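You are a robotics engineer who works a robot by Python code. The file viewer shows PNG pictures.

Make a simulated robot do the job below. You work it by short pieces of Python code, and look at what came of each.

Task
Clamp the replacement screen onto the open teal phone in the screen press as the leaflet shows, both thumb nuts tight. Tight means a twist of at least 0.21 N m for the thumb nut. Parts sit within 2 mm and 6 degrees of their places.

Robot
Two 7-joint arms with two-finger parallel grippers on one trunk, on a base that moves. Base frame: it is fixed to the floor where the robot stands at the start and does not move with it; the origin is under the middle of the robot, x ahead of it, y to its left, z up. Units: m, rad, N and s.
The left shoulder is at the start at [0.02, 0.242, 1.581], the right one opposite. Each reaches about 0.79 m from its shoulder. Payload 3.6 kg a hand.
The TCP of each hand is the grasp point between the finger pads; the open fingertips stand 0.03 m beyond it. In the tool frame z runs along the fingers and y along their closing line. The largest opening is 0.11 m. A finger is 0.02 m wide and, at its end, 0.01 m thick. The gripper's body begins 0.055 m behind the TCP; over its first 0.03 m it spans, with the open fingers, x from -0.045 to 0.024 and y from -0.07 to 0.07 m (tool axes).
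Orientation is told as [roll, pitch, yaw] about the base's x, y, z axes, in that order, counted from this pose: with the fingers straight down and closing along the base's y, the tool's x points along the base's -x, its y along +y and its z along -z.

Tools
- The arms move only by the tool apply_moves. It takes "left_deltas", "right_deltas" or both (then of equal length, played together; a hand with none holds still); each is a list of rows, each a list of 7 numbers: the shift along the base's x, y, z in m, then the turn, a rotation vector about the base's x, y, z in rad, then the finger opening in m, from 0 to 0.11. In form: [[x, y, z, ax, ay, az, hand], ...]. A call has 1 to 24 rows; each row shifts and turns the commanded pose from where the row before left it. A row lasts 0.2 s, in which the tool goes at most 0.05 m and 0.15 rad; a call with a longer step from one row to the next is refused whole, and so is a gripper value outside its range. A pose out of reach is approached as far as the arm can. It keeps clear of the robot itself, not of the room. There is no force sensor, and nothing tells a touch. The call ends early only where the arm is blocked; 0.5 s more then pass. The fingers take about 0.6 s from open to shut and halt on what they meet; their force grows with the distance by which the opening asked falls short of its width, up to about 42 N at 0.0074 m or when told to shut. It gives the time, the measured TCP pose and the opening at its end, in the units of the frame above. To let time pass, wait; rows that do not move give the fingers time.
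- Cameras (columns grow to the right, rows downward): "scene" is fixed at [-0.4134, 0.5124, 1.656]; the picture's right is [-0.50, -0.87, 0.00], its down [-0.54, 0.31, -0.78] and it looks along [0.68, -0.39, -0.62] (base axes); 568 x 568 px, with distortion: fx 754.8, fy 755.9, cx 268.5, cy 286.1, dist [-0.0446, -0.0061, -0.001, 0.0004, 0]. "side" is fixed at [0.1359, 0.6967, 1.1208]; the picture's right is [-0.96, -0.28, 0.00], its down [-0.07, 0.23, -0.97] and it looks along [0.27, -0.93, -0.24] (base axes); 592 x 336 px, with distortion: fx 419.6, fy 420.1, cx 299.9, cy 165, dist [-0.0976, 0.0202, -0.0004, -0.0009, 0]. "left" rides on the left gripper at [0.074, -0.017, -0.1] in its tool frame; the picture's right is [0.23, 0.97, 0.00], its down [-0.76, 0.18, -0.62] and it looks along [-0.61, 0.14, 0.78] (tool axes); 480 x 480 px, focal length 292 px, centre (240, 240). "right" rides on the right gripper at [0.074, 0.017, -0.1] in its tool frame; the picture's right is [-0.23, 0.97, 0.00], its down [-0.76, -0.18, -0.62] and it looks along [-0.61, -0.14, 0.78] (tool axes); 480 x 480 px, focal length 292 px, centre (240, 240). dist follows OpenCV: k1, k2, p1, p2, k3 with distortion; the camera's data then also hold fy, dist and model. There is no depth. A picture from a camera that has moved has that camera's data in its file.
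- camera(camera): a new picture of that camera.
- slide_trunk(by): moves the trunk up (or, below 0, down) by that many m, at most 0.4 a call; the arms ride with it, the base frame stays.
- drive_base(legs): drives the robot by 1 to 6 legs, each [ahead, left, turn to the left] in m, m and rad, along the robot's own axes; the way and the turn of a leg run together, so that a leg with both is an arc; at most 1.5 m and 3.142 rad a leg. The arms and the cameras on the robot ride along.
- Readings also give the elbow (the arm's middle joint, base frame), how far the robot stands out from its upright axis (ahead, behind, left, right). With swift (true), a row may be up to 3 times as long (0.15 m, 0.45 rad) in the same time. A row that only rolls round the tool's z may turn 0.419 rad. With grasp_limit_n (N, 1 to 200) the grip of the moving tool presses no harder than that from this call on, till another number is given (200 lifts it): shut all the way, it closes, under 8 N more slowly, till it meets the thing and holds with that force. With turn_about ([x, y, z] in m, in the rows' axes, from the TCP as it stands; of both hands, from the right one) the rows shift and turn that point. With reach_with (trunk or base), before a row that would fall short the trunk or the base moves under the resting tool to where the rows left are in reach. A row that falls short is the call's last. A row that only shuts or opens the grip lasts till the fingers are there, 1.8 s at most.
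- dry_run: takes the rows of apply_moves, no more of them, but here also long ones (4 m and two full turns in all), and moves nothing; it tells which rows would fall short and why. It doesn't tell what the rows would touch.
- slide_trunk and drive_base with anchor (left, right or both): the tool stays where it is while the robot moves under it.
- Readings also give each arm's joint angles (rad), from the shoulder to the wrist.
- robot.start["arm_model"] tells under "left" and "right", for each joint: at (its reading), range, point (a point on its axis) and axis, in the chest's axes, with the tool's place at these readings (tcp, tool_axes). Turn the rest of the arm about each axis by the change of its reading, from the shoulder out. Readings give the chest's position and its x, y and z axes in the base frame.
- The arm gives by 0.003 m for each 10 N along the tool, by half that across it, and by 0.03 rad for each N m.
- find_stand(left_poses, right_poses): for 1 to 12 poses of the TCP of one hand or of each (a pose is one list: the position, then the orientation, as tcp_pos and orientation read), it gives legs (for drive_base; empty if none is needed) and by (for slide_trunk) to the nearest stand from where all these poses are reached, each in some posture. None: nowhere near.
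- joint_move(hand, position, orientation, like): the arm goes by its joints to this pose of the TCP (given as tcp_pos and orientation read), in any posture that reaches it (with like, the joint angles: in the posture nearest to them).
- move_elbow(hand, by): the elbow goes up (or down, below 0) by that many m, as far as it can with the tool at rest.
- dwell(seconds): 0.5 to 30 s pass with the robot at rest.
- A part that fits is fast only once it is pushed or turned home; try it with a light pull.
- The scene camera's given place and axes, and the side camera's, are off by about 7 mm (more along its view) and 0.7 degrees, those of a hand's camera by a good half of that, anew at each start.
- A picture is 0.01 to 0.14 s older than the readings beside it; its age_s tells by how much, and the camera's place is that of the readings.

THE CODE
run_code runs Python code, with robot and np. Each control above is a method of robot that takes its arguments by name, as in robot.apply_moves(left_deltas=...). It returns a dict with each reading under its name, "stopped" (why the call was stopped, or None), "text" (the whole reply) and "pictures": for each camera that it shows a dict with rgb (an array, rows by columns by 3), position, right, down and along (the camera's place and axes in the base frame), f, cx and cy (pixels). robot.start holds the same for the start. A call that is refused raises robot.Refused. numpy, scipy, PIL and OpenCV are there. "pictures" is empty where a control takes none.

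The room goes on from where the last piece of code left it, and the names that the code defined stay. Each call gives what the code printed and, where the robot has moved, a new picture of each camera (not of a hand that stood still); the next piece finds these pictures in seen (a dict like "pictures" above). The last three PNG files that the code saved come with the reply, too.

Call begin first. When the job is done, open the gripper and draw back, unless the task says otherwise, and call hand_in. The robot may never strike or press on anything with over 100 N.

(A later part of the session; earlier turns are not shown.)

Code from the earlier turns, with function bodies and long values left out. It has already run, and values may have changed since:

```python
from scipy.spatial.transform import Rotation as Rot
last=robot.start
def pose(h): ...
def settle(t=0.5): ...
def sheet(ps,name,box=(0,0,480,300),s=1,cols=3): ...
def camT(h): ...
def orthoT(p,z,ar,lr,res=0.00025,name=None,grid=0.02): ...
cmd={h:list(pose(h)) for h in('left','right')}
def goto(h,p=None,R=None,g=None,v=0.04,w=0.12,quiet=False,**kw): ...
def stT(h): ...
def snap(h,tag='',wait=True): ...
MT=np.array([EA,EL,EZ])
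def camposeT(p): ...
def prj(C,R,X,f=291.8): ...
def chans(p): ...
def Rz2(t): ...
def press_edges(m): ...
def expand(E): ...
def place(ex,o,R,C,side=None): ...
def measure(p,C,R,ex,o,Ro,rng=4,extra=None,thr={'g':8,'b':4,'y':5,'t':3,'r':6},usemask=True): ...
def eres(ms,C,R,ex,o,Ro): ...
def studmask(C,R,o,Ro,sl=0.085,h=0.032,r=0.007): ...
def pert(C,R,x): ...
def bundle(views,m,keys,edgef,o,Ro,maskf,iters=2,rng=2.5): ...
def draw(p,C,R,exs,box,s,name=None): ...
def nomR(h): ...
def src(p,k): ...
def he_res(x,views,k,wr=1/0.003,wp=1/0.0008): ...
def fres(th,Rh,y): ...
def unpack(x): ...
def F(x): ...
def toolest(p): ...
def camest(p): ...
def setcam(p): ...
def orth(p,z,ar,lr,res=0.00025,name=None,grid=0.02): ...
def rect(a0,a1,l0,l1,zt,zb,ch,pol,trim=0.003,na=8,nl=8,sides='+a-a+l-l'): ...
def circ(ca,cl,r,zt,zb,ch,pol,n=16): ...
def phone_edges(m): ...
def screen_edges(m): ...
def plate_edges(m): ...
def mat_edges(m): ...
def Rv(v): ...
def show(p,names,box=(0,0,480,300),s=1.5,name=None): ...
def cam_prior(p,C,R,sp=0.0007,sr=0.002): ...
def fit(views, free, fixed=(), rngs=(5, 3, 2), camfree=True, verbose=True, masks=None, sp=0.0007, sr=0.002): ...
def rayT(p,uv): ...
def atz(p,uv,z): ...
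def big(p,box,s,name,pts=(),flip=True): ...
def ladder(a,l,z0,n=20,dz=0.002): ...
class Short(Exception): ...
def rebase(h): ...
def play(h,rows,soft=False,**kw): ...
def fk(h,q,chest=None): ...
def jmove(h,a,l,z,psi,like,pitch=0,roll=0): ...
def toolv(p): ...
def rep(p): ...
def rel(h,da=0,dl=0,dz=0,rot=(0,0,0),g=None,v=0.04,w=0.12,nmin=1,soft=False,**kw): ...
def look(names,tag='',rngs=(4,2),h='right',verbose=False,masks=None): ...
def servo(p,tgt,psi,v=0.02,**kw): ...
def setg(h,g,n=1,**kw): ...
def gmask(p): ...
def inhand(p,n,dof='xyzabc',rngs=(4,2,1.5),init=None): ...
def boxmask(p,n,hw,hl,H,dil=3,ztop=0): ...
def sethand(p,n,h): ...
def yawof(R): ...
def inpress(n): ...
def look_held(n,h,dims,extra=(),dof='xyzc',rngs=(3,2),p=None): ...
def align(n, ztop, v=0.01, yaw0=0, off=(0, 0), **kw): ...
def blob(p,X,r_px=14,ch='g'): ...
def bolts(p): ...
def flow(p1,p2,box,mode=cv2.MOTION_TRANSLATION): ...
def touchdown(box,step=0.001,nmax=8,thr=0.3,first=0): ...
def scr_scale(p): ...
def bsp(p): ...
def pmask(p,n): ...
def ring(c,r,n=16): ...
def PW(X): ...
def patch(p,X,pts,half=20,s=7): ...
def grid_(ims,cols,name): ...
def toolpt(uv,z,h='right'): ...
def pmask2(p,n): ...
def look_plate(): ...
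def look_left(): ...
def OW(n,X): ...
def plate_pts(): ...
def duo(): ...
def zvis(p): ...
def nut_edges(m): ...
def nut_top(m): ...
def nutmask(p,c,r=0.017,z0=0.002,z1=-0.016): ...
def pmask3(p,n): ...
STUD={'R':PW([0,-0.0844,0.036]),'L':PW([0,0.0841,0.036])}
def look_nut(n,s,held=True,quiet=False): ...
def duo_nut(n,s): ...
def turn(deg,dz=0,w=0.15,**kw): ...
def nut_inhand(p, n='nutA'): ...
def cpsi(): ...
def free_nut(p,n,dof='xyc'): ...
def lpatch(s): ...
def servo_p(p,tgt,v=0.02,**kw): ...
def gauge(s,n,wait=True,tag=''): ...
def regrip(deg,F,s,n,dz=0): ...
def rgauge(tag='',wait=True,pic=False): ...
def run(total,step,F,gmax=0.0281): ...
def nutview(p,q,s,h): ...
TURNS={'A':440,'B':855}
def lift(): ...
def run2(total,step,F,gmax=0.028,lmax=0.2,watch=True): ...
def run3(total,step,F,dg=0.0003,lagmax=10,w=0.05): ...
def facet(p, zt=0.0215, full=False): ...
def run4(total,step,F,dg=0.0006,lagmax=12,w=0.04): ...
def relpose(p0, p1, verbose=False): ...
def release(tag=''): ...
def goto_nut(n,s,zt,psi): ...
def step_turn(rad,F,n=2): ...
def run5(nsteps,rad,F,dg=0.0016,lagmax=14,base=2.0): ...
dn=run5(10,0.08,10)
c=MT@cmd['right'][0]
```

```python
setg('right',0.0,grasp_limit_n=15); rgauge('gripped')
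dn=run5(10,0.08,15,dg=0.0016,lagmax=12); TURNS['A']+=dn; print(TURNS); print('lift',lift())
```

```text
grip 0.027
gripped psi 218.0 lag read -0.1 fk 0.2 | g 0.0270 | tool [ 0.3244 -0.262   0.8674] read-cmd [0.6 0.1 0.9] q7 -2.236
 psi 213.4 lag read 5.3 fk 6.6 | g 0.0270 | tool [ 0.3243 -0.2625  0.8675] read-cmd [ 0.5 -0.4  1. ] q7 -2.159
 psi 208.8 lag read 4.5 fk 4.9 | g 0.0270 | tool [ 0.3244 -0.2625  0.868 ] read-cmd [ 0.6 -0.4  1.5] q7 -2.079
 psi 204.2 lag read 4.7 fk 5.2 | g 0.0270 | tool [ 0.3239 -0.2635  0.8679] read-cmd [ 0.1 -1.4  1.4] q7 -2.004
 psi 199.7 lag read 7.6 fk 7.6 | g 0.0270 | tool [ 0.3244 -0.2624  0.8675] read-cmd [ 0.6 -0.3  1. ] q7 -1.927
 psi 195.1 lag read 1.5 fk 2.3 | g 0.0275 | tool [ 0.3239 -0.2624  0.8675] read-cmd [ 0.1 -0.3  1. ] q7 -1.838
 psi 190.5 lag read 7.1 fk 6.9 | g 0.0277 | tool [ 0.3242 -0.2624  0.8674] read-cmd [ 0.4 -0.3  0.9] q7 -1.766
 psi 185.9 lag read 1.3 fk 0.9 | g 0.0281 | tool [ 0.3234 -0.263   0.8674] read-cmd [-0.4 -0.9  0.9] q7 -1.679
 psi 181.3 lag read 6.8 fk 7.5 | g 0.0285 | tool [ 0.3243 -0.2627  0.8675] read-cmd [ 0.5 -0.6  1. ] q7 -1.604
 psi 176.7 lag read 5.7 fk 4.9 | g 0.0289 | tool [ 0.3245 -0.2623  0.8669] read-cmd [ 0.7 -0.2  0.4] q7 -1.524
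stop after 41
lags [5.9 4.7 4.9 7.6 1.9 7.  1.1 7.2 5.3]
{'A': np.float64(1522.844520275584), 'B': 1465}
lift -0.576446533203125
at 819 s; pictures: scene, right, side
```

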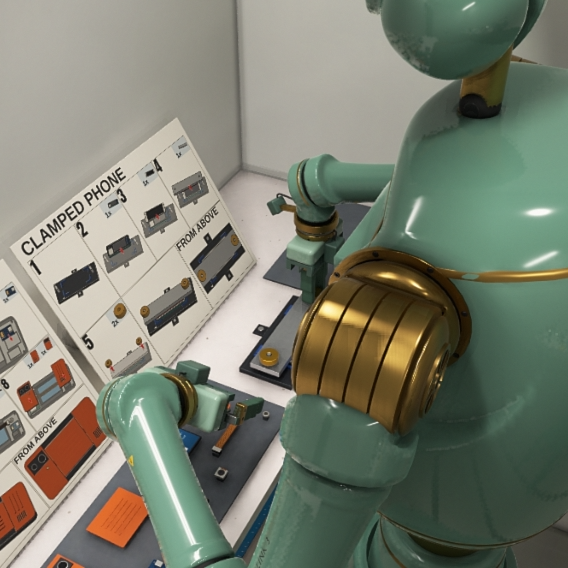

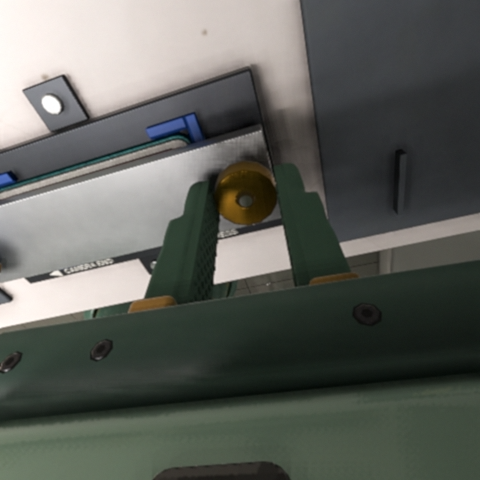

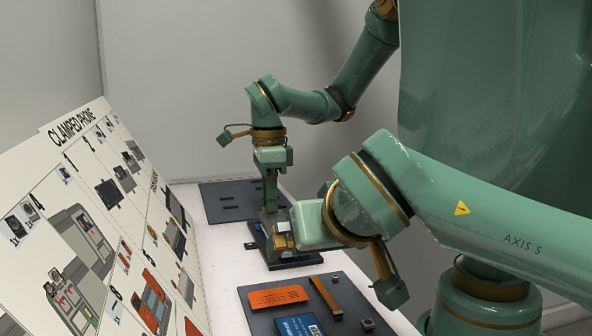

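```python
release('A 15N'); TURNS['A']-=11
FLATS={'A':188,'B':250}
r=goto_nut('nutB','L',0.0200,250)
p=look_nut('nutB','L',held=False,quiet=True); print(MT@cmd['right'][0]-STUD['L'])
```

```text
grip 0.0379
A 15N spring-back 8.1 mrad (sd 0.22, n 26) -> 0.27 N m | other [-0.5 -0.5 -0.3 -1.5  1.9] q7 -1.524 -1.517
tool-stud mm [ 1.7   0.6  33.08] psi -180.12 tilt [-0.0054 -0.0001] vis-cmd [ 1.7  0.6 -0. ] [-0.  5. -2.] | nut-stud [ 0.  0. -1.] q7 -0.995 g 0.0379
tool-stud mm [-0.21 -0.23 21.15] psi -180.14 tilt [-0.0064  0.0016] vis-cmd [1.5 0.4 1.1] [ 2.  6. -2.] | nut-stud [ 0.  0. -1.] q7 -1.054 g 0.0379
open psi 250.0 lag read 1.4 fk 1.1 | g 0.0379 | tool [ 0.3229 -0.0938  0.8665] read-cmd [1.8 0.5 0.7] q7 -2.281
tool-stud mm [-0.37 -0.16 19.3 ] psi -109.95 tilt [-0.0031 -0.0023] vis-cmd [1.2 0.3 0.4] [-2.  3.  1.] | nut-stud [ 0.  0. -1.] q7 -2.281 g 0.0379
[-0.0016 -0.0005  0.0189]
at 830 s; pictures: scene, right, side
```

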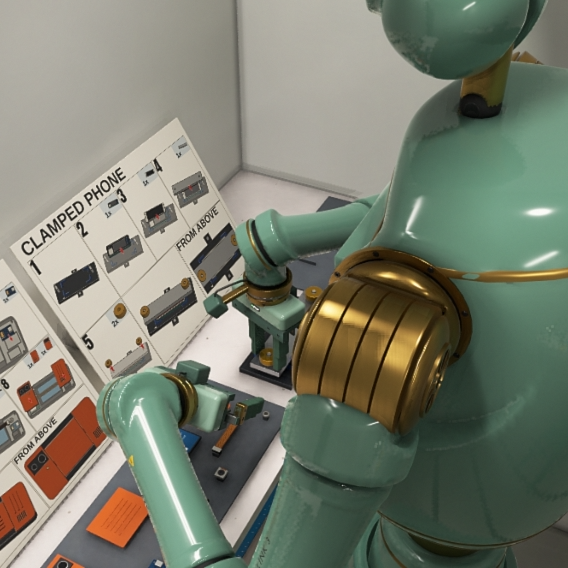

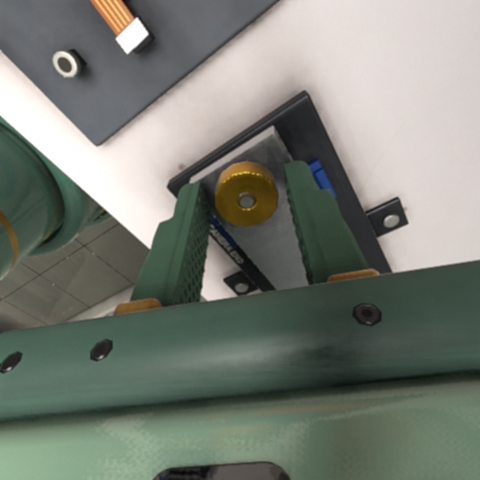

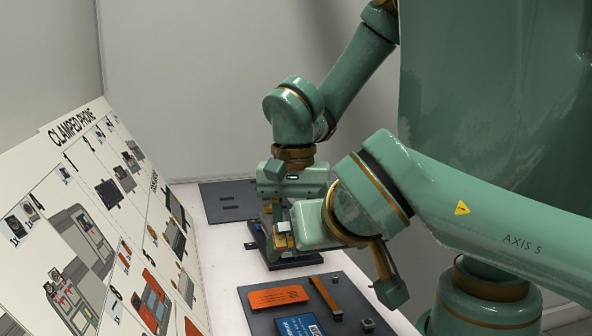

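```python
setg('right',0.0,grasp_limit_n=15); rgauge('gripped')
dn=run5(13,0.08,15,dg=0.0014,lagmax=12); TURNS['B']+=dn; print(TURNS)
```

```text
grip 0.0277
gripped psi 250.0 lag read 2.2 fk 2.7 | g 0.0277 | tool [ 0.3229 -0.0941  0.8663] read-cmd [1.8 0.3 0.6] q7 -2.283
 psi 245.4 lag read 1.5 fk 1.4 | g 0.0277 | tool [ 0.3226 -0.094   0.8661] read-cmd [1.5 0.3 0.4] q7 -2.201
 psi 240.8 lag read 5.0 fk 4.4 | g 0.0277 | tool [ 0.3226 -0.0936  0.8664] read-cmd [1.5 0.7 0.6] q7 -2.119
 psi 236.2 lag read 2.1 fk 0.2 | g 0.0277 | tool [ 0.3227 -0.094   0.8665] read-cmd [1.6 0.4 0.7] q7 -2.037
 psi 231.7 lag read 9.5 fk 10.4 | g 0.0276 | tool [ 0.3223 -0.0942  0.8664] read-cmd [1.2 0.1 0.6] q7 -1.965
 psi 227.1 lag read 5.8 fk 5.6 | g 0.0277 | tool [ 0.3228 -0.0941  0.866 ] read-cmd [1.7 0.2 0.2] q7 -1.888
 psi 222.5 lag read 5.3 fk 3.4 | g 0.0278 | tool [ 0.3229 -0.0945  0.8664] read-cmd [ 1.8 -0.2  0.6] q7 -1.806
 psi 217.9 lag read 6.6 fk 5.7 | g 0.0278 | tool [ 0.323  -0.0939  0.867 ] read-cmd [2.  0.4 1.2] q7 -1.726
 psi 213.3 lag read 8.1 fk 8.4 | g 0.0284 | tool [ 0.3229 -0.0936  0.866 ] read-cmd [1.9 0.7 0.2] q7 -1.649
 psi 208.7 lag read 5.5 fk 6.2 | g 0.0289 | tool [ 0.3222 -0.0947  0.866 ] read-cmd [ 1.1 -0.3  0.3] q7 -1.566
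 psi 204.2 lag read 7.5 fk 7.4 | g 0.0289 | tool [ 0.3227 -0.0936  0.866 ] read-cmd [1.7 0.7 0.2] q7 -1.489
 psi 199.6 lag read 4.3 fk 3.3 | g 0.0290 | tool [ 0.3232 -0.0939  0.8658] read-cmd [2.2 0.5 0. ] q7 -1.41
 psi 195.0 lag read 1.9 fk 2.6 | g 0.0295 | tool [ 0.3228 -0.0945  0.8659] read-cmd [ 1.7 -0.2  0.1] q7 -1.325
stop after 55
lags [1.4 4.7 1.1 9.9 5.7 4.4 6.1 8.3 5.8 7.4 3.8 2.3]
{'A': np.float64(1511.844520275584), 'B': np.float64(1520.003948332559)}
at 846 s; pictures: scene, right, side
```

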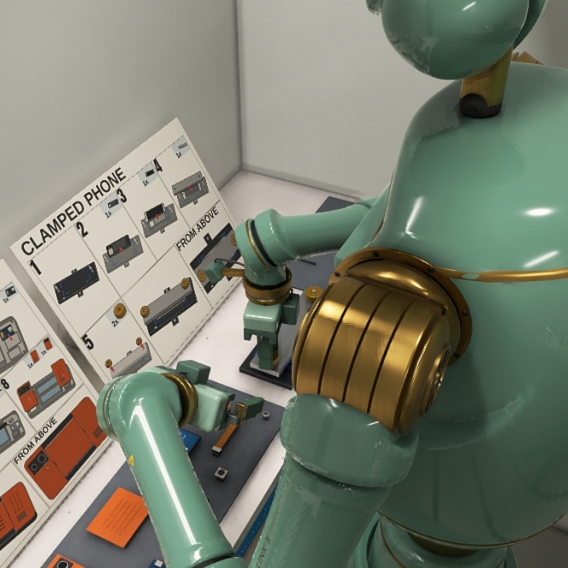

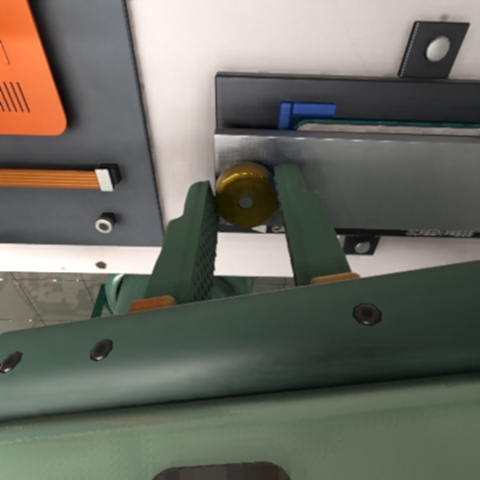

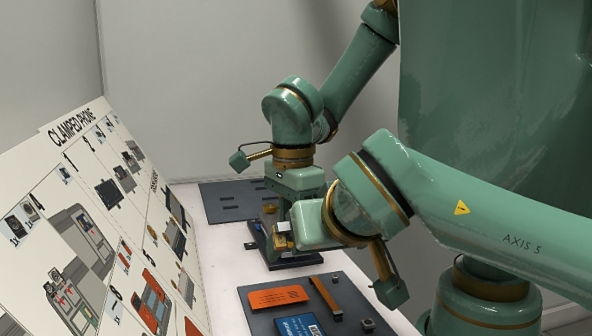

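```python
release('B 15N'); TURNS['B']-=15
turn(255-cpsi()%360)
r=rgauge('open'); p=look_nut('nutB','L',held=False,quiet=True)
setg('right',0.0,grasp_limit_n=26); rgauge('gripped')
dn=run5(12,0.08,26,dg=0.0016,lagmax=14); TURNS['B']+=dn; print(TURNS)
```

```text
grip 0.0383
B 15N spring-back 1.0 mrad (sd 0.24, n 37) -> 0.03 N m | other [-0.6  0.4  0.2  4.  -4.9] q7 -1.325 -1.321
open psi 255.0 lag read -4.0 fk -2.1 | g 0.0383 | tool [ 0.3219 -0.0936  0.8671] read-cmd [0.8 0.7 1.3] q7 -2.36
tool-stud mm [-0.47  0.16 19.42] psi -105.15 tilt [-0.0029 -0.0031] vis-cmd [1.1 0.6 0.5] [-3.  3. -3.] | nut-stud [ 0.  0. -1.] q7 -2.36 g 0.0383
grip 0.0282
gripped psi 255.0 lag read -1.0 fk -0.3 | g 0.0282 | tool [ 0.3222 -0.0938  0.8652] read-cmd [ 1.1  0.6 -0.6] q7 -2.37
 psi 250.4 lag read 4.5 fk 5.8 | g 0.0282 | tool [ 0.3224 -0.094   0.8661] read-cmd [1.3 0.3 0.3] q7 -2.297
 psi 245.8 lag read 7.9 fk 5.7 | g 0.0282 | tool [ 0.3222 -0.0939  0.8656] read-cmd [ 1.1  0.5 -0.2] q7 -2.218
 psi 241.2 lag read 2.5 fk 3.1 | g 0.0282 | tool [ 0.3226 -0.0937  0.8653] read-cmd [ 1.6  0.6 -0.5] q7 -2.136
 psi 236.7 lag read 0.7 fk 4.1 | g 0.0282 | tool [ 0.3232 -0.0939  0.8657] read-cmd [ 2.2  0.4 -0. ] q7 -2.053
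 psi 232.1 lag read 10.3 fk 9.8 | g 0.0282 | tool [ 0.3225 -0.0939  0.8655] read-cmd [ 1.5  0.4 -0.3] q7 -1.979
 psi 227.5 lag read 7.3 fk 6.6 | g 0.0282 | tool [ 0.3231 -0.094   0.8654] read-cmd [ 2.   0.4 -0.4] q7 -1.897
 psi 222.9 lag read 3.8 fk 4.2 | g 0.0285 | tool [ 0.3221 -0.094   0.866 ] read-cmd [1.1 0.3 0.2] q7 -1.813
 psi 218.3 lag read 9.2 fk 8.2 | g 0.0288 | tool [ 0.3228 -0.0943  0.8659] read-cmd [1.8 0.1 0.1] q7 -1.733
 psi 213.7 lag read 6.5 fk 5.5 | g 0.0290 | tool [ 0.3224 -0.0939  0.8655] read-cmd [ 1.3  0.5 -0.3] q7 -1.655
 psi 209.2 lag read 6.9 fk 7.0 | g 0.0288 | tool [ 0.3223 -0.0939  0.866 ] read-cmd [1.3 0.4 0.2] q7 -1.571
 psi 204.6 lag read 5.6 fk 4.8 | g 0.0288 | tool [ 0.3228 -0.0943  0.8661] read-cmd [1.7 0.  0.3] q7 -1.485
 psi 200.0 lag read 7.1 fk 8.0 | g 0.0288 | tool [ 0.3227 -0.0933  0.8655] read-cmd [ 1.6  1.  -0.3] q7 -1.414
lags [ 5.1  6.8  2.8  2.4 10.   7.   4.   8.7  6.   7.   5.2  7.5]
{'A': np.float64(1511.844520275584), 'B': np.float64(1560.007896665118)}
at 866 s; pictures: scene, right, side
```

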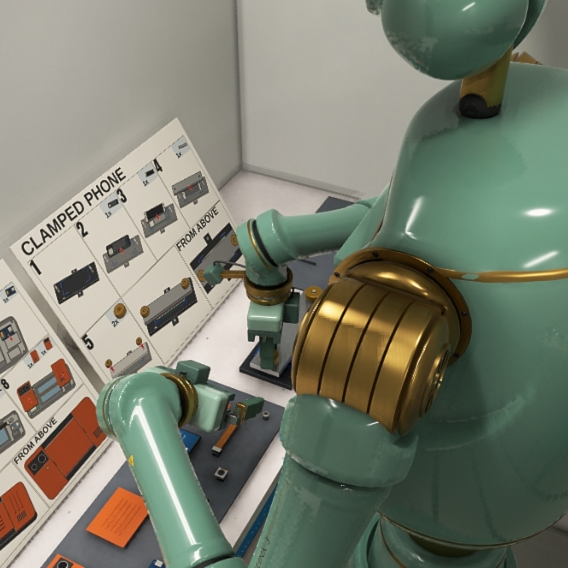

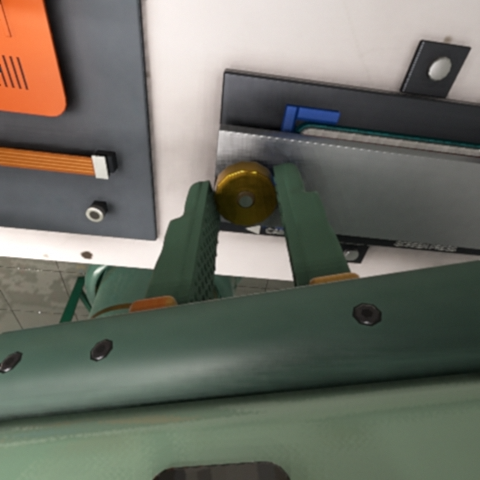

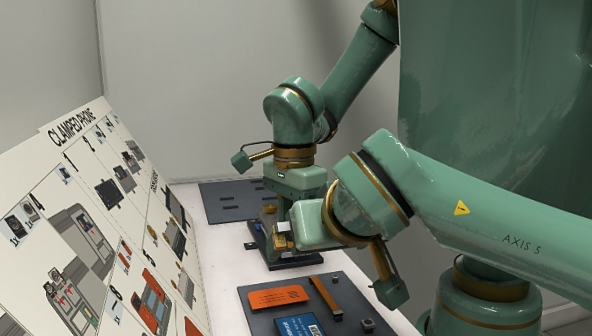

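```python
settle(3.0); rgauge('after 3 s')
q=snap('left','obs',False)
from PIL import Image
Image.fromarray(q['rgb']).crop((120,100,360,340)).resize((960,960),Image.BICUBIC).save('l1.png')
```

```text
after 3 s psi 200.0 lag read 5.7 fk 6.0 | g 0.0288 | tool [ 0.3227 -0.0933  0.8655] read-cmd [ 1.6  1.  -0.3] q7 -1.412
at 870 s; pictures: scene, side, l1.png
```

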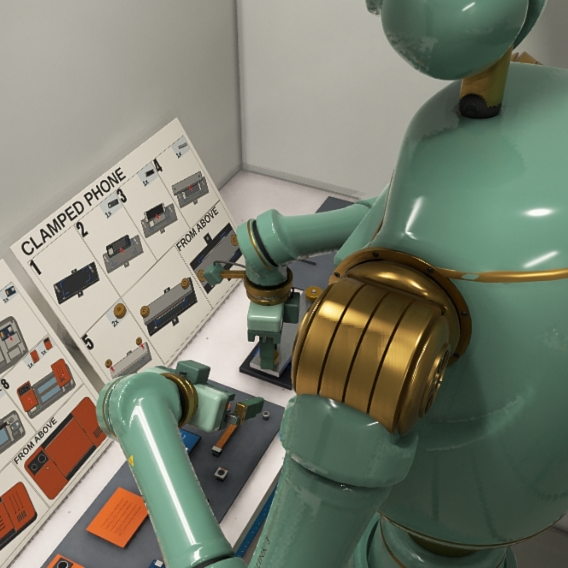

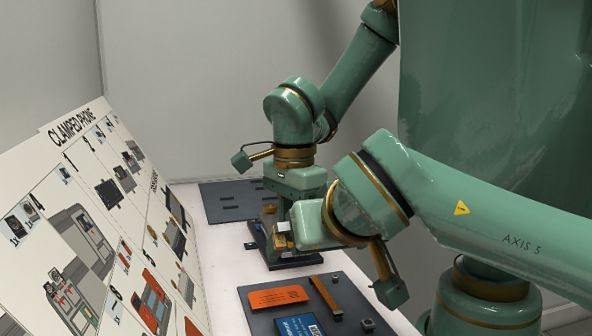

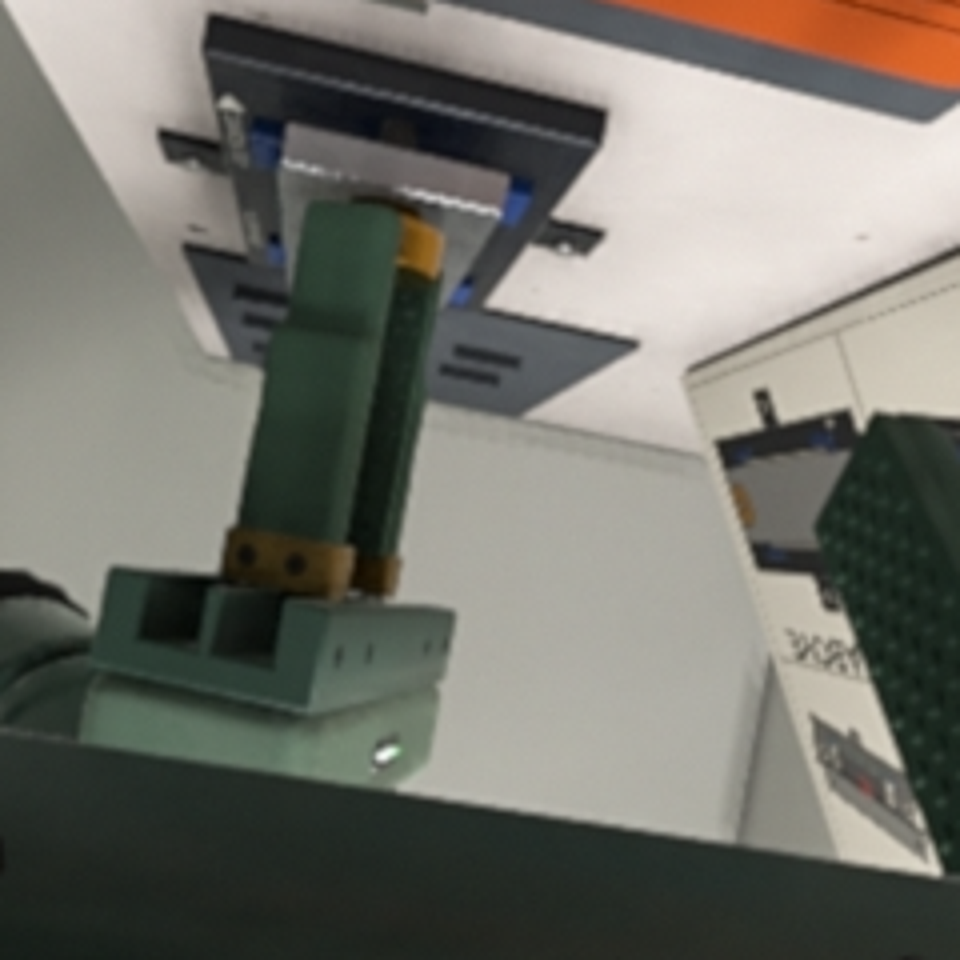

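```python
def lagnow():
    p,R=pose('right'); a=Rot.from_matrix(R@cmd['right'][1].T).as_rotvec()[2]*1000
    b=Rot.from_matrix(fk('right',last['right_joint angles'],(last['chest position'],last['chest axes']))[1]@(MT@cmd['right'][1]).T).as_rotvec()[2]*1000
    return (a+b)/2
def run6(nsteps,rad,F,dg=0.0016,lagmax=14):
    g0=last['right_gripper_width']; done=0; L=[]; I=[]; G=[]
    for k in range(nsteps):
        step_turn(rad,F); done+=np.degrees(rad); I.append(lagnow()); settle(); L.append(lagnow()); G.append(last['right_gripper_width']*1000)
        if G[-1]/1000>g0+dg or np.mean(L[-2:])>lagmax or L[-1]>lagmax+5: print('stop after',round(done)); break
    print('immediate',np.round(I,1),'mean %.1f'%np.mean(I)); print('settled  ',np.round(L,1),'mean %.1f'%np.mean(L)); print('width',np.round(G,1),'psi %.1f'%(cpsi()%360),'q7',last['right_joint angles'][6])
    return done
dn=run6(10,0.08,26,dg=0.0009); TURNS['B']+=dn; print(TURNS)
```

```text
immediate [ 0.8  4.6  5.8 18.7 11.8 11.2 11.4 11.4 15.9 17.5] mean 10.9
settled   [-0.2  2.5  4.8  6.8  5.7  5.1  5.2  4.8  9.4 10. ] mean 5.4
width [28.7 28.  27.4 27.4 27.4 27.4 27.4 27.4 27.4 27.4] psi 154.2 q7 -0.616
{'A': np.float64(1511.844520275584), 'B': np.float64(1605.844520275584)}
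at 882 s; pictures: scene, right, side
```

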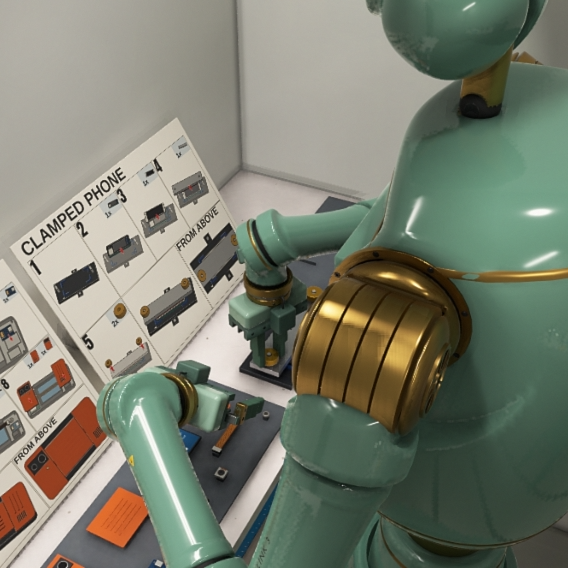

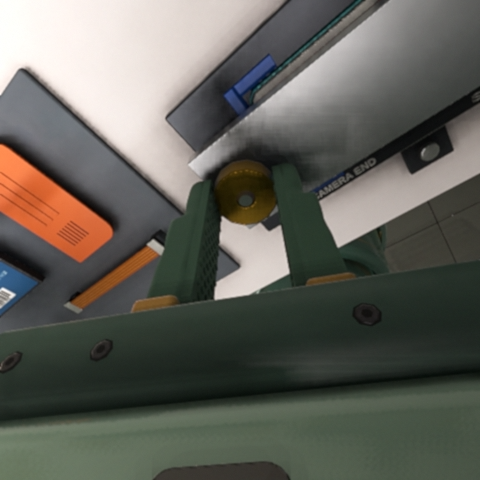

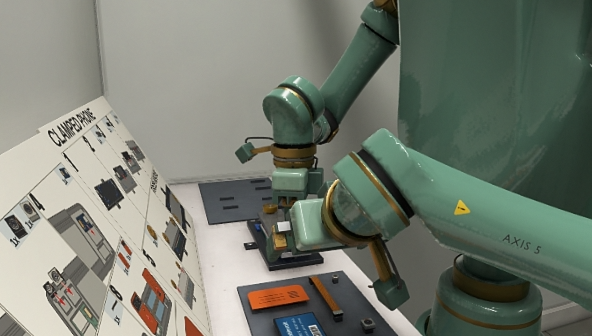

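```python
TURNS['B']=1568
dn=run6(10,0.08,26,dg=0.0007,lagmax=12.5); TURNS['B']+=dn; print(TURNS)
```

```text
stop after 18
immediate [18.2 15.5 17.2 15.3] mean 16.5
settled   [10.2  8.9 10.  10.9] mean 10.0
width [27.4 27.3 27.6 28.3] psi 135.8 q7 -0.298
{'A': np.float64(1511.844520275584), 'B': np.float64(1586.3346494441864)}
at 887 s; pictures: scene, right, side
```

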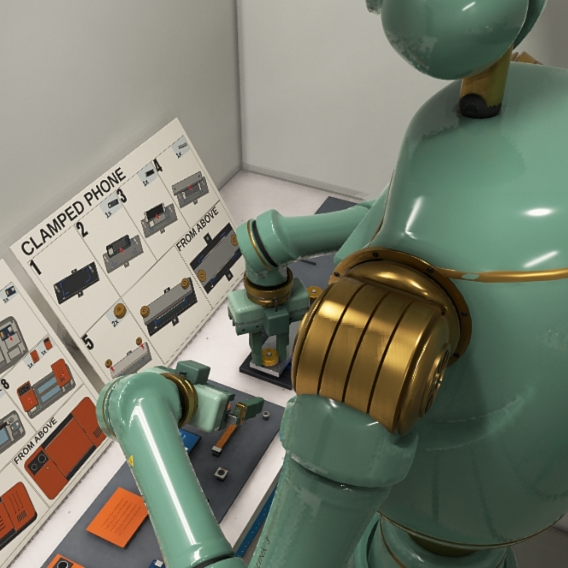

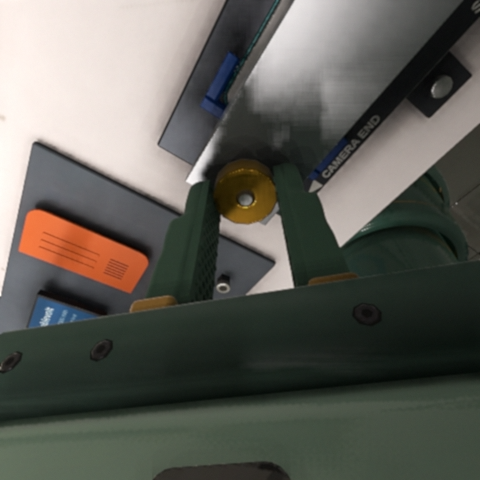

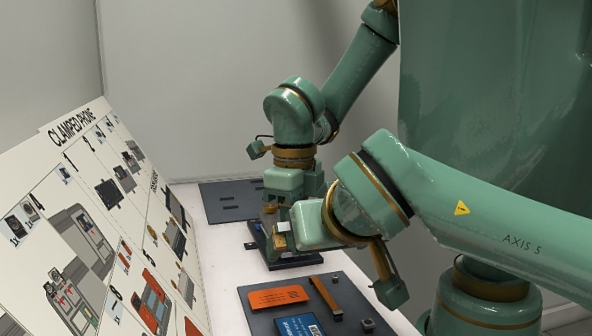

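```python
release('B 26N'); TURNS['B']-=6; FLATS['B']=135.8+6
def baseline(n=6,rad=0.08):
    turn(np.degrees(rad)*n)
    I=[];L=[]
    for k in range(n):
        play('right',[[0,0,0,0,0,-rad/2,0.038]]*2); I.append(lagnow()); settle(); L.append(lagnow())
    print('baseline immediate',np.round(I,1),'mean %.1f'%np.mean(I),'| settled',np.round(L,1),'mean %.1f'%np.mean(L))
baseline(7)
r=goto_nut('nutA','R',0.0200,233)
p=look_nut('nutA','R',held=False,quiet=True); print(MT@cmd['right'][0]-STUD['R']); print('lift',lift())
```

```text
grip 0.0383
B 26N spring-back 8.6 mrad (sd 0.17, n 31) -> 0.29 N m | other [ 0.2  0.1 -0.4 -0.2 -0.1] q7 -0.297 -0.291
baseline immediate [4.9 4.  2.5 2.8 6.9 7.3 2. ] mean 4.4 | settled [5.5 5.  2.7 2.8 7.4 7.3 1.8] mean 4.6
tool-stud mm [-0.29  0.89 33.65] psi -179.78 tilt [-0.0036  0.0024] vis-cmd [-0.3  0.9  0.6] [2. 4. 4.] | nut-stud [ 0.  0. -1.] q7 -1.524 g 0.0383
tool-stud mm [ 0.79 -0.37 20.17] psi -179.74 tilt [-0.0024  0.0015] vis-cmd [0.5 0.5 0.7] [2. 2. 5.] | nut-stud [ 0.  0. -1.] q7 -1.581 g 0.0383
open psi 233.0 lag read 2.2 fk 3.0 | g 0.0383 | tool [ 0.3242 -0.2637  0.8659] read-cmd [ 0.4 -0.9 -0.3] q7 -2.503
tool-stud mm [-0.64 -1.47 19.76] psi -126.86 tilt [-0.001   0.0004] vis-cmd [-0.5 -0.8  0.5] [0. 1. 2.] | nut-stud [ 0.  0. -1.] q7 -2.503 g 0.0383
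[-0.0002 -0.0007  0.0193]
lift -1.002777099609375
at 908 s; pictures: scene, right, side
```

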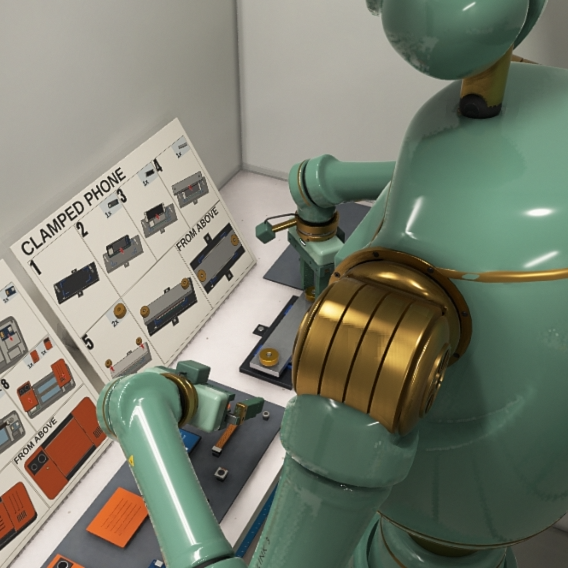

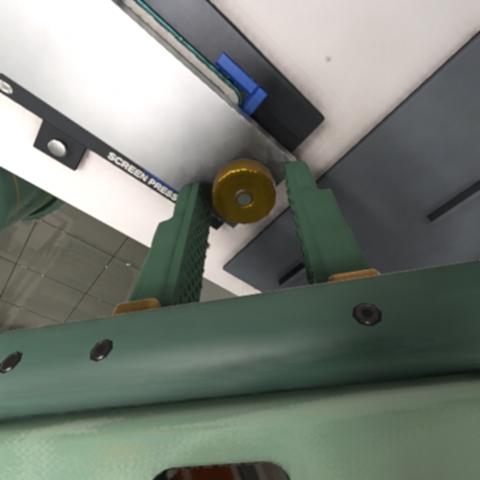

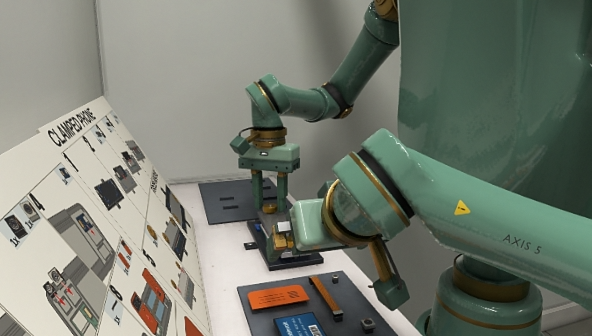

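```python
rel('right',0.0001,0.0008,0.0,v=0.005)
baseline(4)
p=look_nut('nutA','R',held=False,quiet=True)
setg('right',0.0,grasp_limit_n=26); rgauge('gripped')
dn=run6(20,0.08,26,dg=0.0008,lagmax=14); TURNS['A']+=dn; print(TURNS); print('lift',lift())
```

```text
baseline immediate [4.2 5.6 7.  3.5] mean 5.0 | settled [5.6 5.6 5.2 5.4] mean 5.5
tool-stud mm [-0.05  0.43 19.94] psi -126.72 tilt [-0.0038 -0.0004] vis-cmd [0.  0.3 0.7] [-0.  4.  5.] | nut-stud [ 0.  0. -1.] q7 -2.503 g 0.0383
grip 0.0273
gripped psi 233.0 lag read 8.5 fk 8.7 | g 0.0274 | tool [ 0.3242 -0.2616  0.8654] read-cmd [ 0.3  0.3 -0.7] q7 -2.51
stop after 41
immediate [12.8 19.  17.1 19.  18.3 17.5 17.2 16.5 16.1] mean 17.0
settled   [ 7.1 13.8 10.5 12.  10.8 10.9  9.  11.9 10.2] mean 10.7
width [27.4 27.4 27.4 27.4 27.4 27.4 27.8 28.2 28.3] psi 191.7 q7 -1.791
{'A': np.float64(1553.0974815250033), 'B': np.float64(1580.3346494441864)}
lift -0.8856048583984375
at 926 s; pictures: scene, right, side
```

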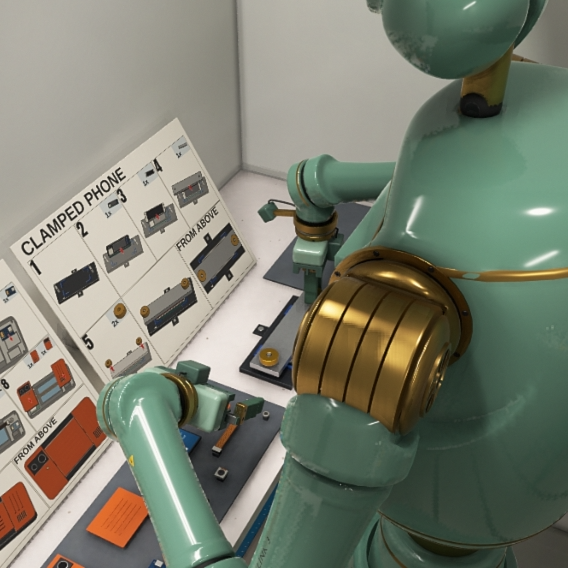

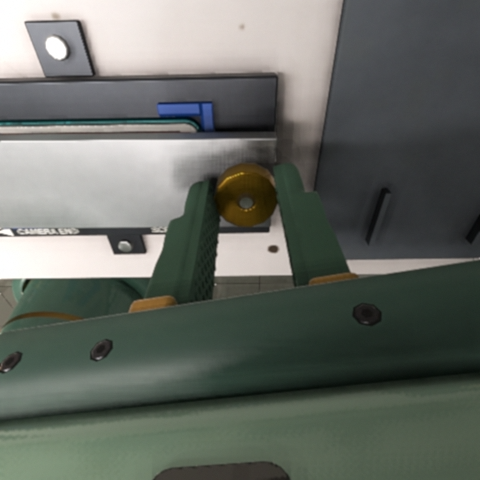

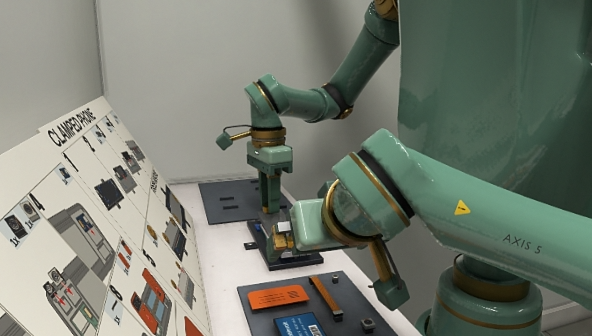

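```python
setg('right',0.0,grasp_limit_n=38); settle(); print('lag',round(lagnow(),1),last['right_gripper_width'])
dn=run6(12,0.08,38,dg=0.0008,lagmax=17); TURNS['A']+=dn; print(TURNS); print('lift',lift())
```

```text
grip 0.0285
lag 6.2 0.0285
immediate [14.3 17.8 19.1 20.2 19.6 23.3 14.8 14.5 17.  12.7  7.1  6.7] mean 15.6
settled   [ 9.4 10.9 11.6 10.5 12.  15.2  9.2 10.5 12.2  7.4  2.8  4.7] mean 9.7
width [28.5 28.5 28.5 28.5 28.5 28.5 28.3 28.9 29.  28.5 28.5 27.7] psi 136.7 q7 -0.824
{'A': np.float64(1608.1014298575624), 'B': np.float64(1580.3346494441864)}
lift -0.924072265625
at 941 s; pictures: scene, right, side
```

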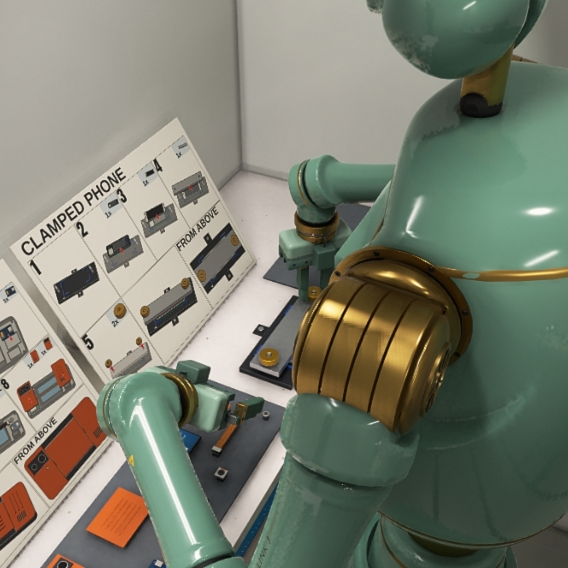

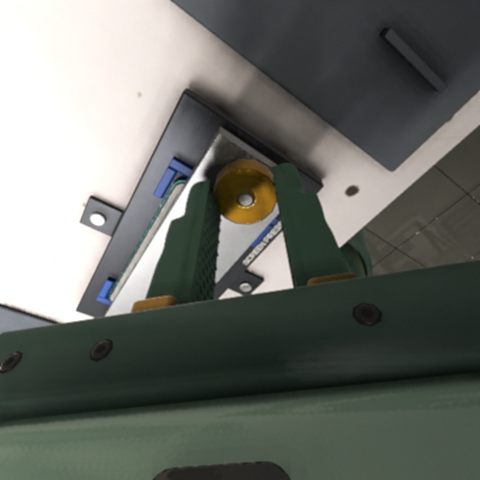

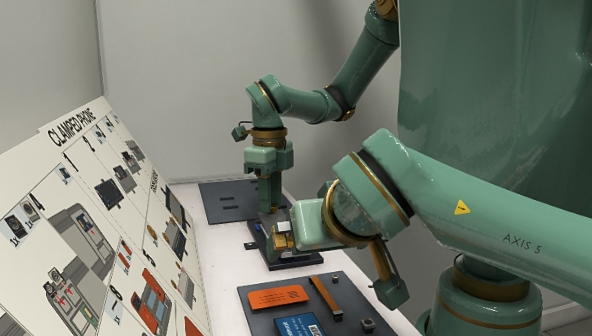

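```python
TURNS['A']=1566
dn=run6(9,0.08,38,dg=0.0003,lagmax=17); TURNS['A']+=dn; print(TURNS); print('lift',lift())
```

```text
stop after 23
immediate [ 0.3 21.3 18.2 26.6 29.2] mean 19.1
settled   [ 2.  15.2  8.9 18.5 21.6] mean 13.2
width [27.1 27.  27.2 27.2 27.2] psi 113.8 q7 -0.435
{'A': np.float64(1588.9183118052329), 'B': np.float64(1580.3346494441864)}
lift -0.7967910766601562
at 947 s; pictures: scene, right, side
```

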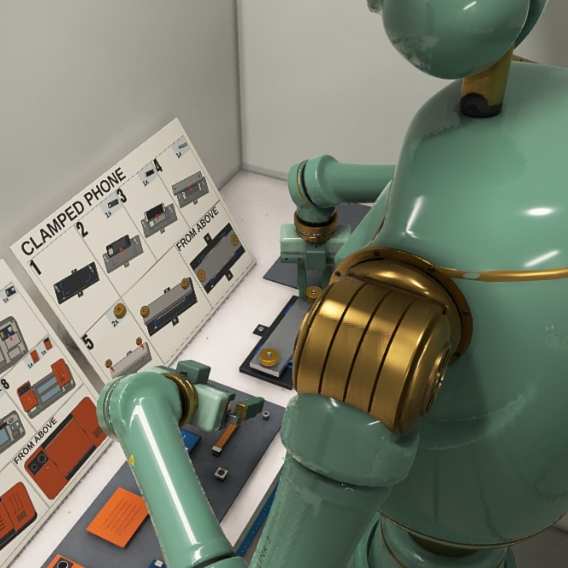

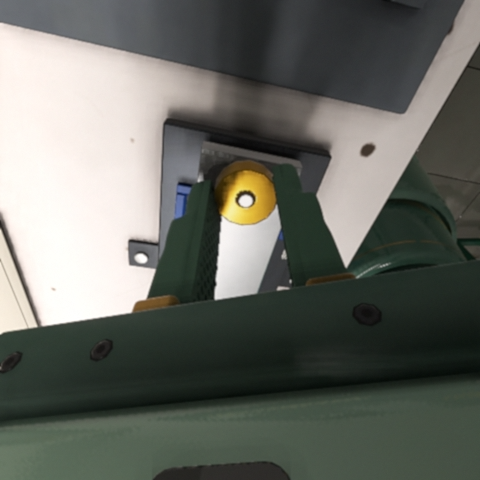

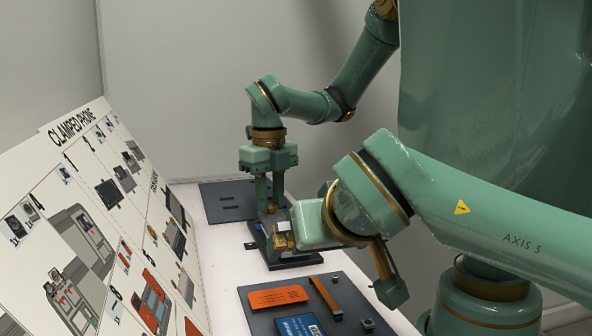

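```python
settle(1.0); print('lag',round(lagnow(),1))
release('A 38N'); FLATS['A']=113.8+4
baseline(5)
r=goto_nut('nutB','L',0.0200,232)
p=look_nut('nutB','L',held=False,quiet=True); print(MT@cmd['right'][0]-STUD['L'])
```

```text
lag 15.1
grip 0.0381
A 38N spring-back -45.5 mrad (sd 0.99, n 19) -> -1.52 N m | other [ -36.2   30.6  -22.2 -528.5 -576.3] q7 -0.428 -0.417
baseline immediate [ 1.  -1.2  0.2  8.   8.1] mean 3.2 | settled [ 1.2  0.6 -0.5  8.   9.3] mean 3.7
tool-stud mm [ 0.2   0.71 34.71] psi -179.89 tilt [-0.0026  0.0018] vis-cmd [0.2 0.7 1.6] [2. 3. 2.] | nut-stud [ 0.  0. -1.] q7 -0.993 g 0.0381
tool-stud mm [-0.34  0.49 20.15] psi -179.88 tilt [-0.0022  0.001 ] vis-cmd [-0.1  1.2  1.8] [1. 2. 2.] | nut-stud [ 0.  0. -1.] q7 -1.061 g 0.0381
open psi 232.0 lag read 4.0 fk 6.9 | g 0.0381 | tool [ 0.3229 -0.0949  0.8662] read-cmd [0.2 0.  1.1] q7 -1.974
tool-stud mm [-0.03 -1.31 19.07] psi -127.67 tilt [-0.004  -0.0002] vis-cmd [-0.  -0.3  0.8] [-0.  4.  6.] | nut-stud [ 0.  0. -1.] q7 -1.974 g 0.0381
[ 0.     -0.001   0.0182]
at 967 s; pictures: scene, right, side
```

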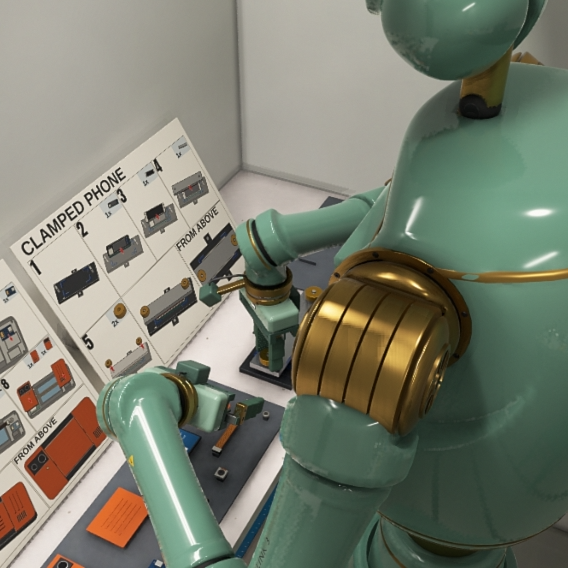

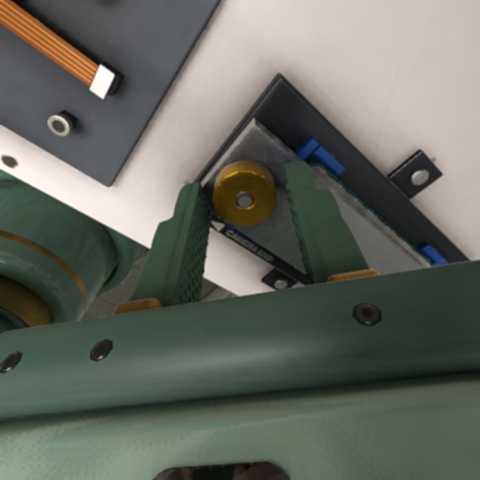

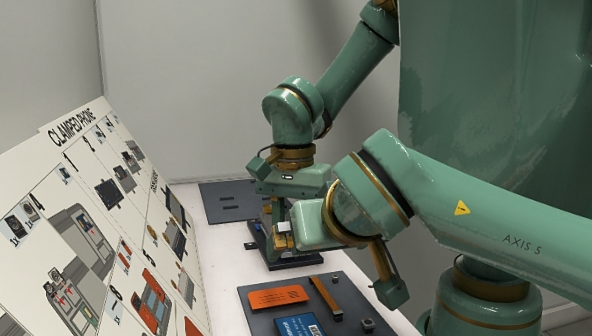

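```python
rel('right',0.0,0.0009,0.0005,v=0.005)
baseline(4)
p=look_nut('nutB','L',held=False,quiet=True)
setg('right',0.0,grasp_limit_n=38); rgauge('gripped')
dn=run6(12,0.08,38,dg=0.0008,lagmax=17); TURNS['B']+=dn; print(TURNS)
```

```text
baseline immediate [8.8 8.  8.6 4.8] mean 7.5 | settled [ 9.3 10.4  8.6  4.7] mean 8.2
tool-stud mm [ 0.48 -0.37 19.37] psi -127.63 tilt [-0.0048  0.0016] vis-cmd [ 0.5 -0.3  0.6] [2. 5. 7.] | nut-stud [ 0.  0. -1.] q7 -1.976 g 0.0381
grip 0.0271
gripped psi 232.0 lag read 11.4 fk 8.6 | g 0.0271 | tool [ 0.3233 -0.0938  0.8659] read-cmd [0.7 0.2 0.3] q7 -1.981
stop after 5
immediate [29.2] mean 29.2
settled   [20.1] mean 20.1
width [27.1] psi 227.4 q7 -1.909
{'A': np.float64(1588.9183118052329), 'B': np.float64(1584.918311805233)}
at 976 s; pictures: scene, right, side
```

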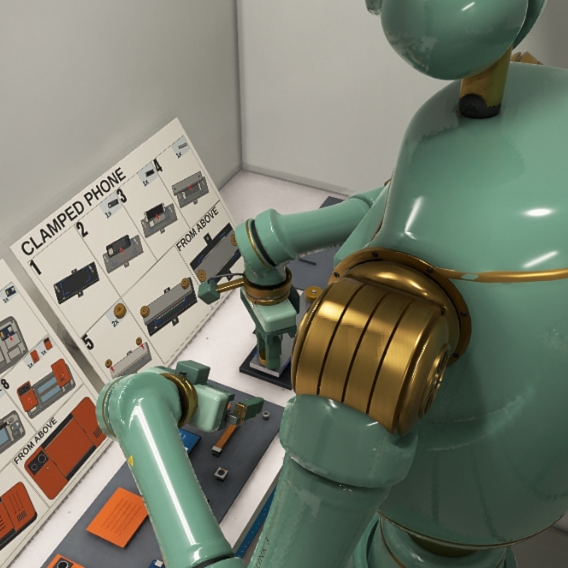

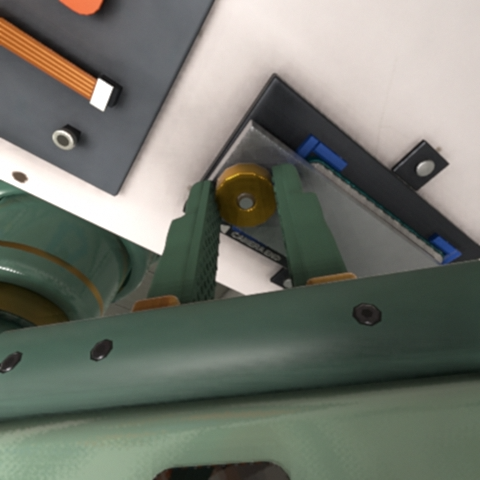

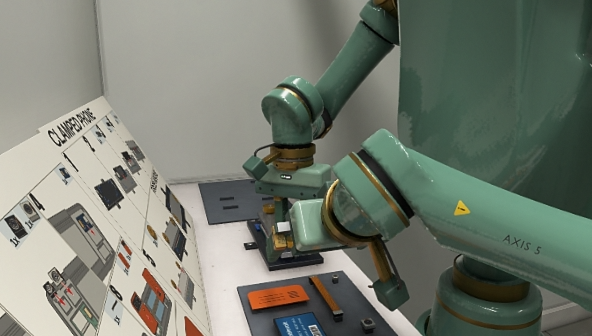

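```python
dn=run6(3,0.08,38,dg=0.0008,lagmax=24); TURNS['B']+=dn; print(TURNS)
q0=last['right_joint angles'][6]; l0=lagnow()
setg('right',0.038); settle(); print('lag before/after',round(l0,1),round(lagnow(),1),'q7',q0,last['right_joint angles'][6])
baseline(4)
```

```text
immediate [27.6 29.  29.6] mean 28.7
settled   [20.6 18.9 20.3] mean 19.9
width [27.1 27.1 27.1] psi 213.7 q7 -1.677
{'A': np.float64(1588.9183118052329), 'B': np.float64(1598.6692988883729)}
grip 0.0383
lag before/after 20.3 2.8 q7 -1.677 -1.66
baseline immediate [ 3.2  1.4  1.8 10.5] mean 4.2 | settled [4.  3.4 2.6 3.4] mean 3.4
at 987 s; pictures: scene, right, side
```

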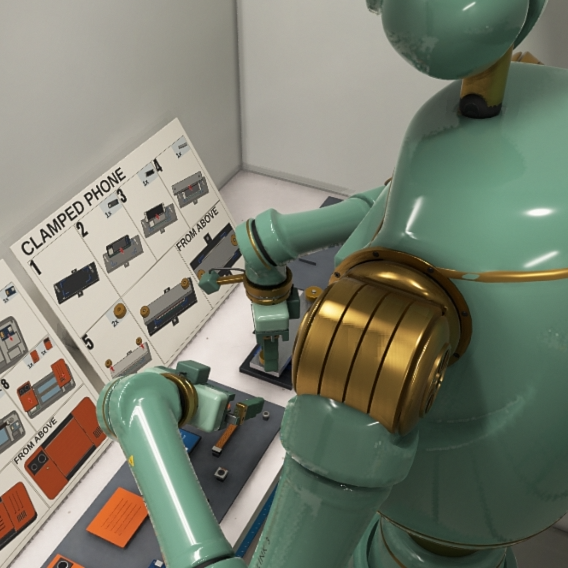

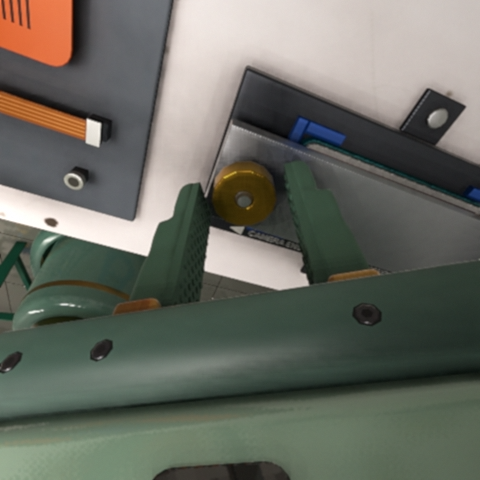

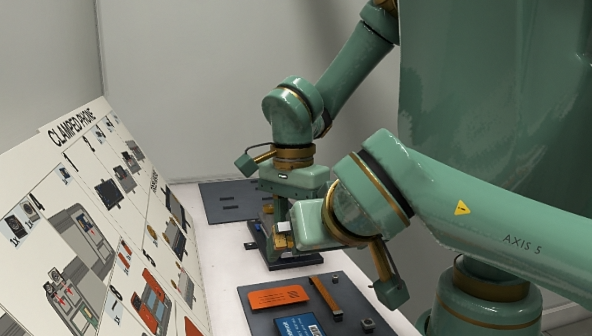

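```python
FLATS['B']=213.7+4
r=goto_nut('nutA','R',0.0200,208)
c=MT@cmd['right'][0]; print(c-STUD['R'])
rel('right',0.3239-c[0],-0.2621-c[1],0.8662-c[2],v=0.005)
baseline(3)
p=look_nut('nutA','R',held=False,quiet=True); print('lift',lift())
```

```text
tool-stud mm [-0.34  1.54 33.04] psi -179.42 tilt [-0.0048 -0.0009] vis-cmd [-0.3  1.5 -0.1] [-1.  5. 10.] | nut-stud [ 0.  0. -1.] q7 -1.525 g 0.0383
tool-stud mm [-0.39 -0.37 20.58] psi -179.41 tilt [-0.0045 -0.0004] vis-cmd [-0.7  1.2  0.5] [-0.  5. 10.] | nut-stud [ 0.  0. -1.] q7 -1.569 g 0.0383
open psi 208.0 lag read 7.0 fk 7.6 | g 0.0383 | tool [ 0.3248 -0.262   0.8663] read-cmd [ 0.2  1.4 -0. ] q7 -2.059
[ 0.0006 -0.0013  0.0195]
baseline immediate [5.7 6.2 5.6] mean 5.8 | settled [5.7 6.9 5.5] mean 6.0
tool-stud mm [-0.65  1.19 19.59] psi -151.58 tilt [-0.003   0.0017] vis-cmd [-0.5  1.2  0.3] [2. 3. 7.] | nut-stud [ 0.  0. -1.] q7 -2.054 g 0.0383
lift -0.9493789672851562
at 1000 s; pictures: scene, right, side
```

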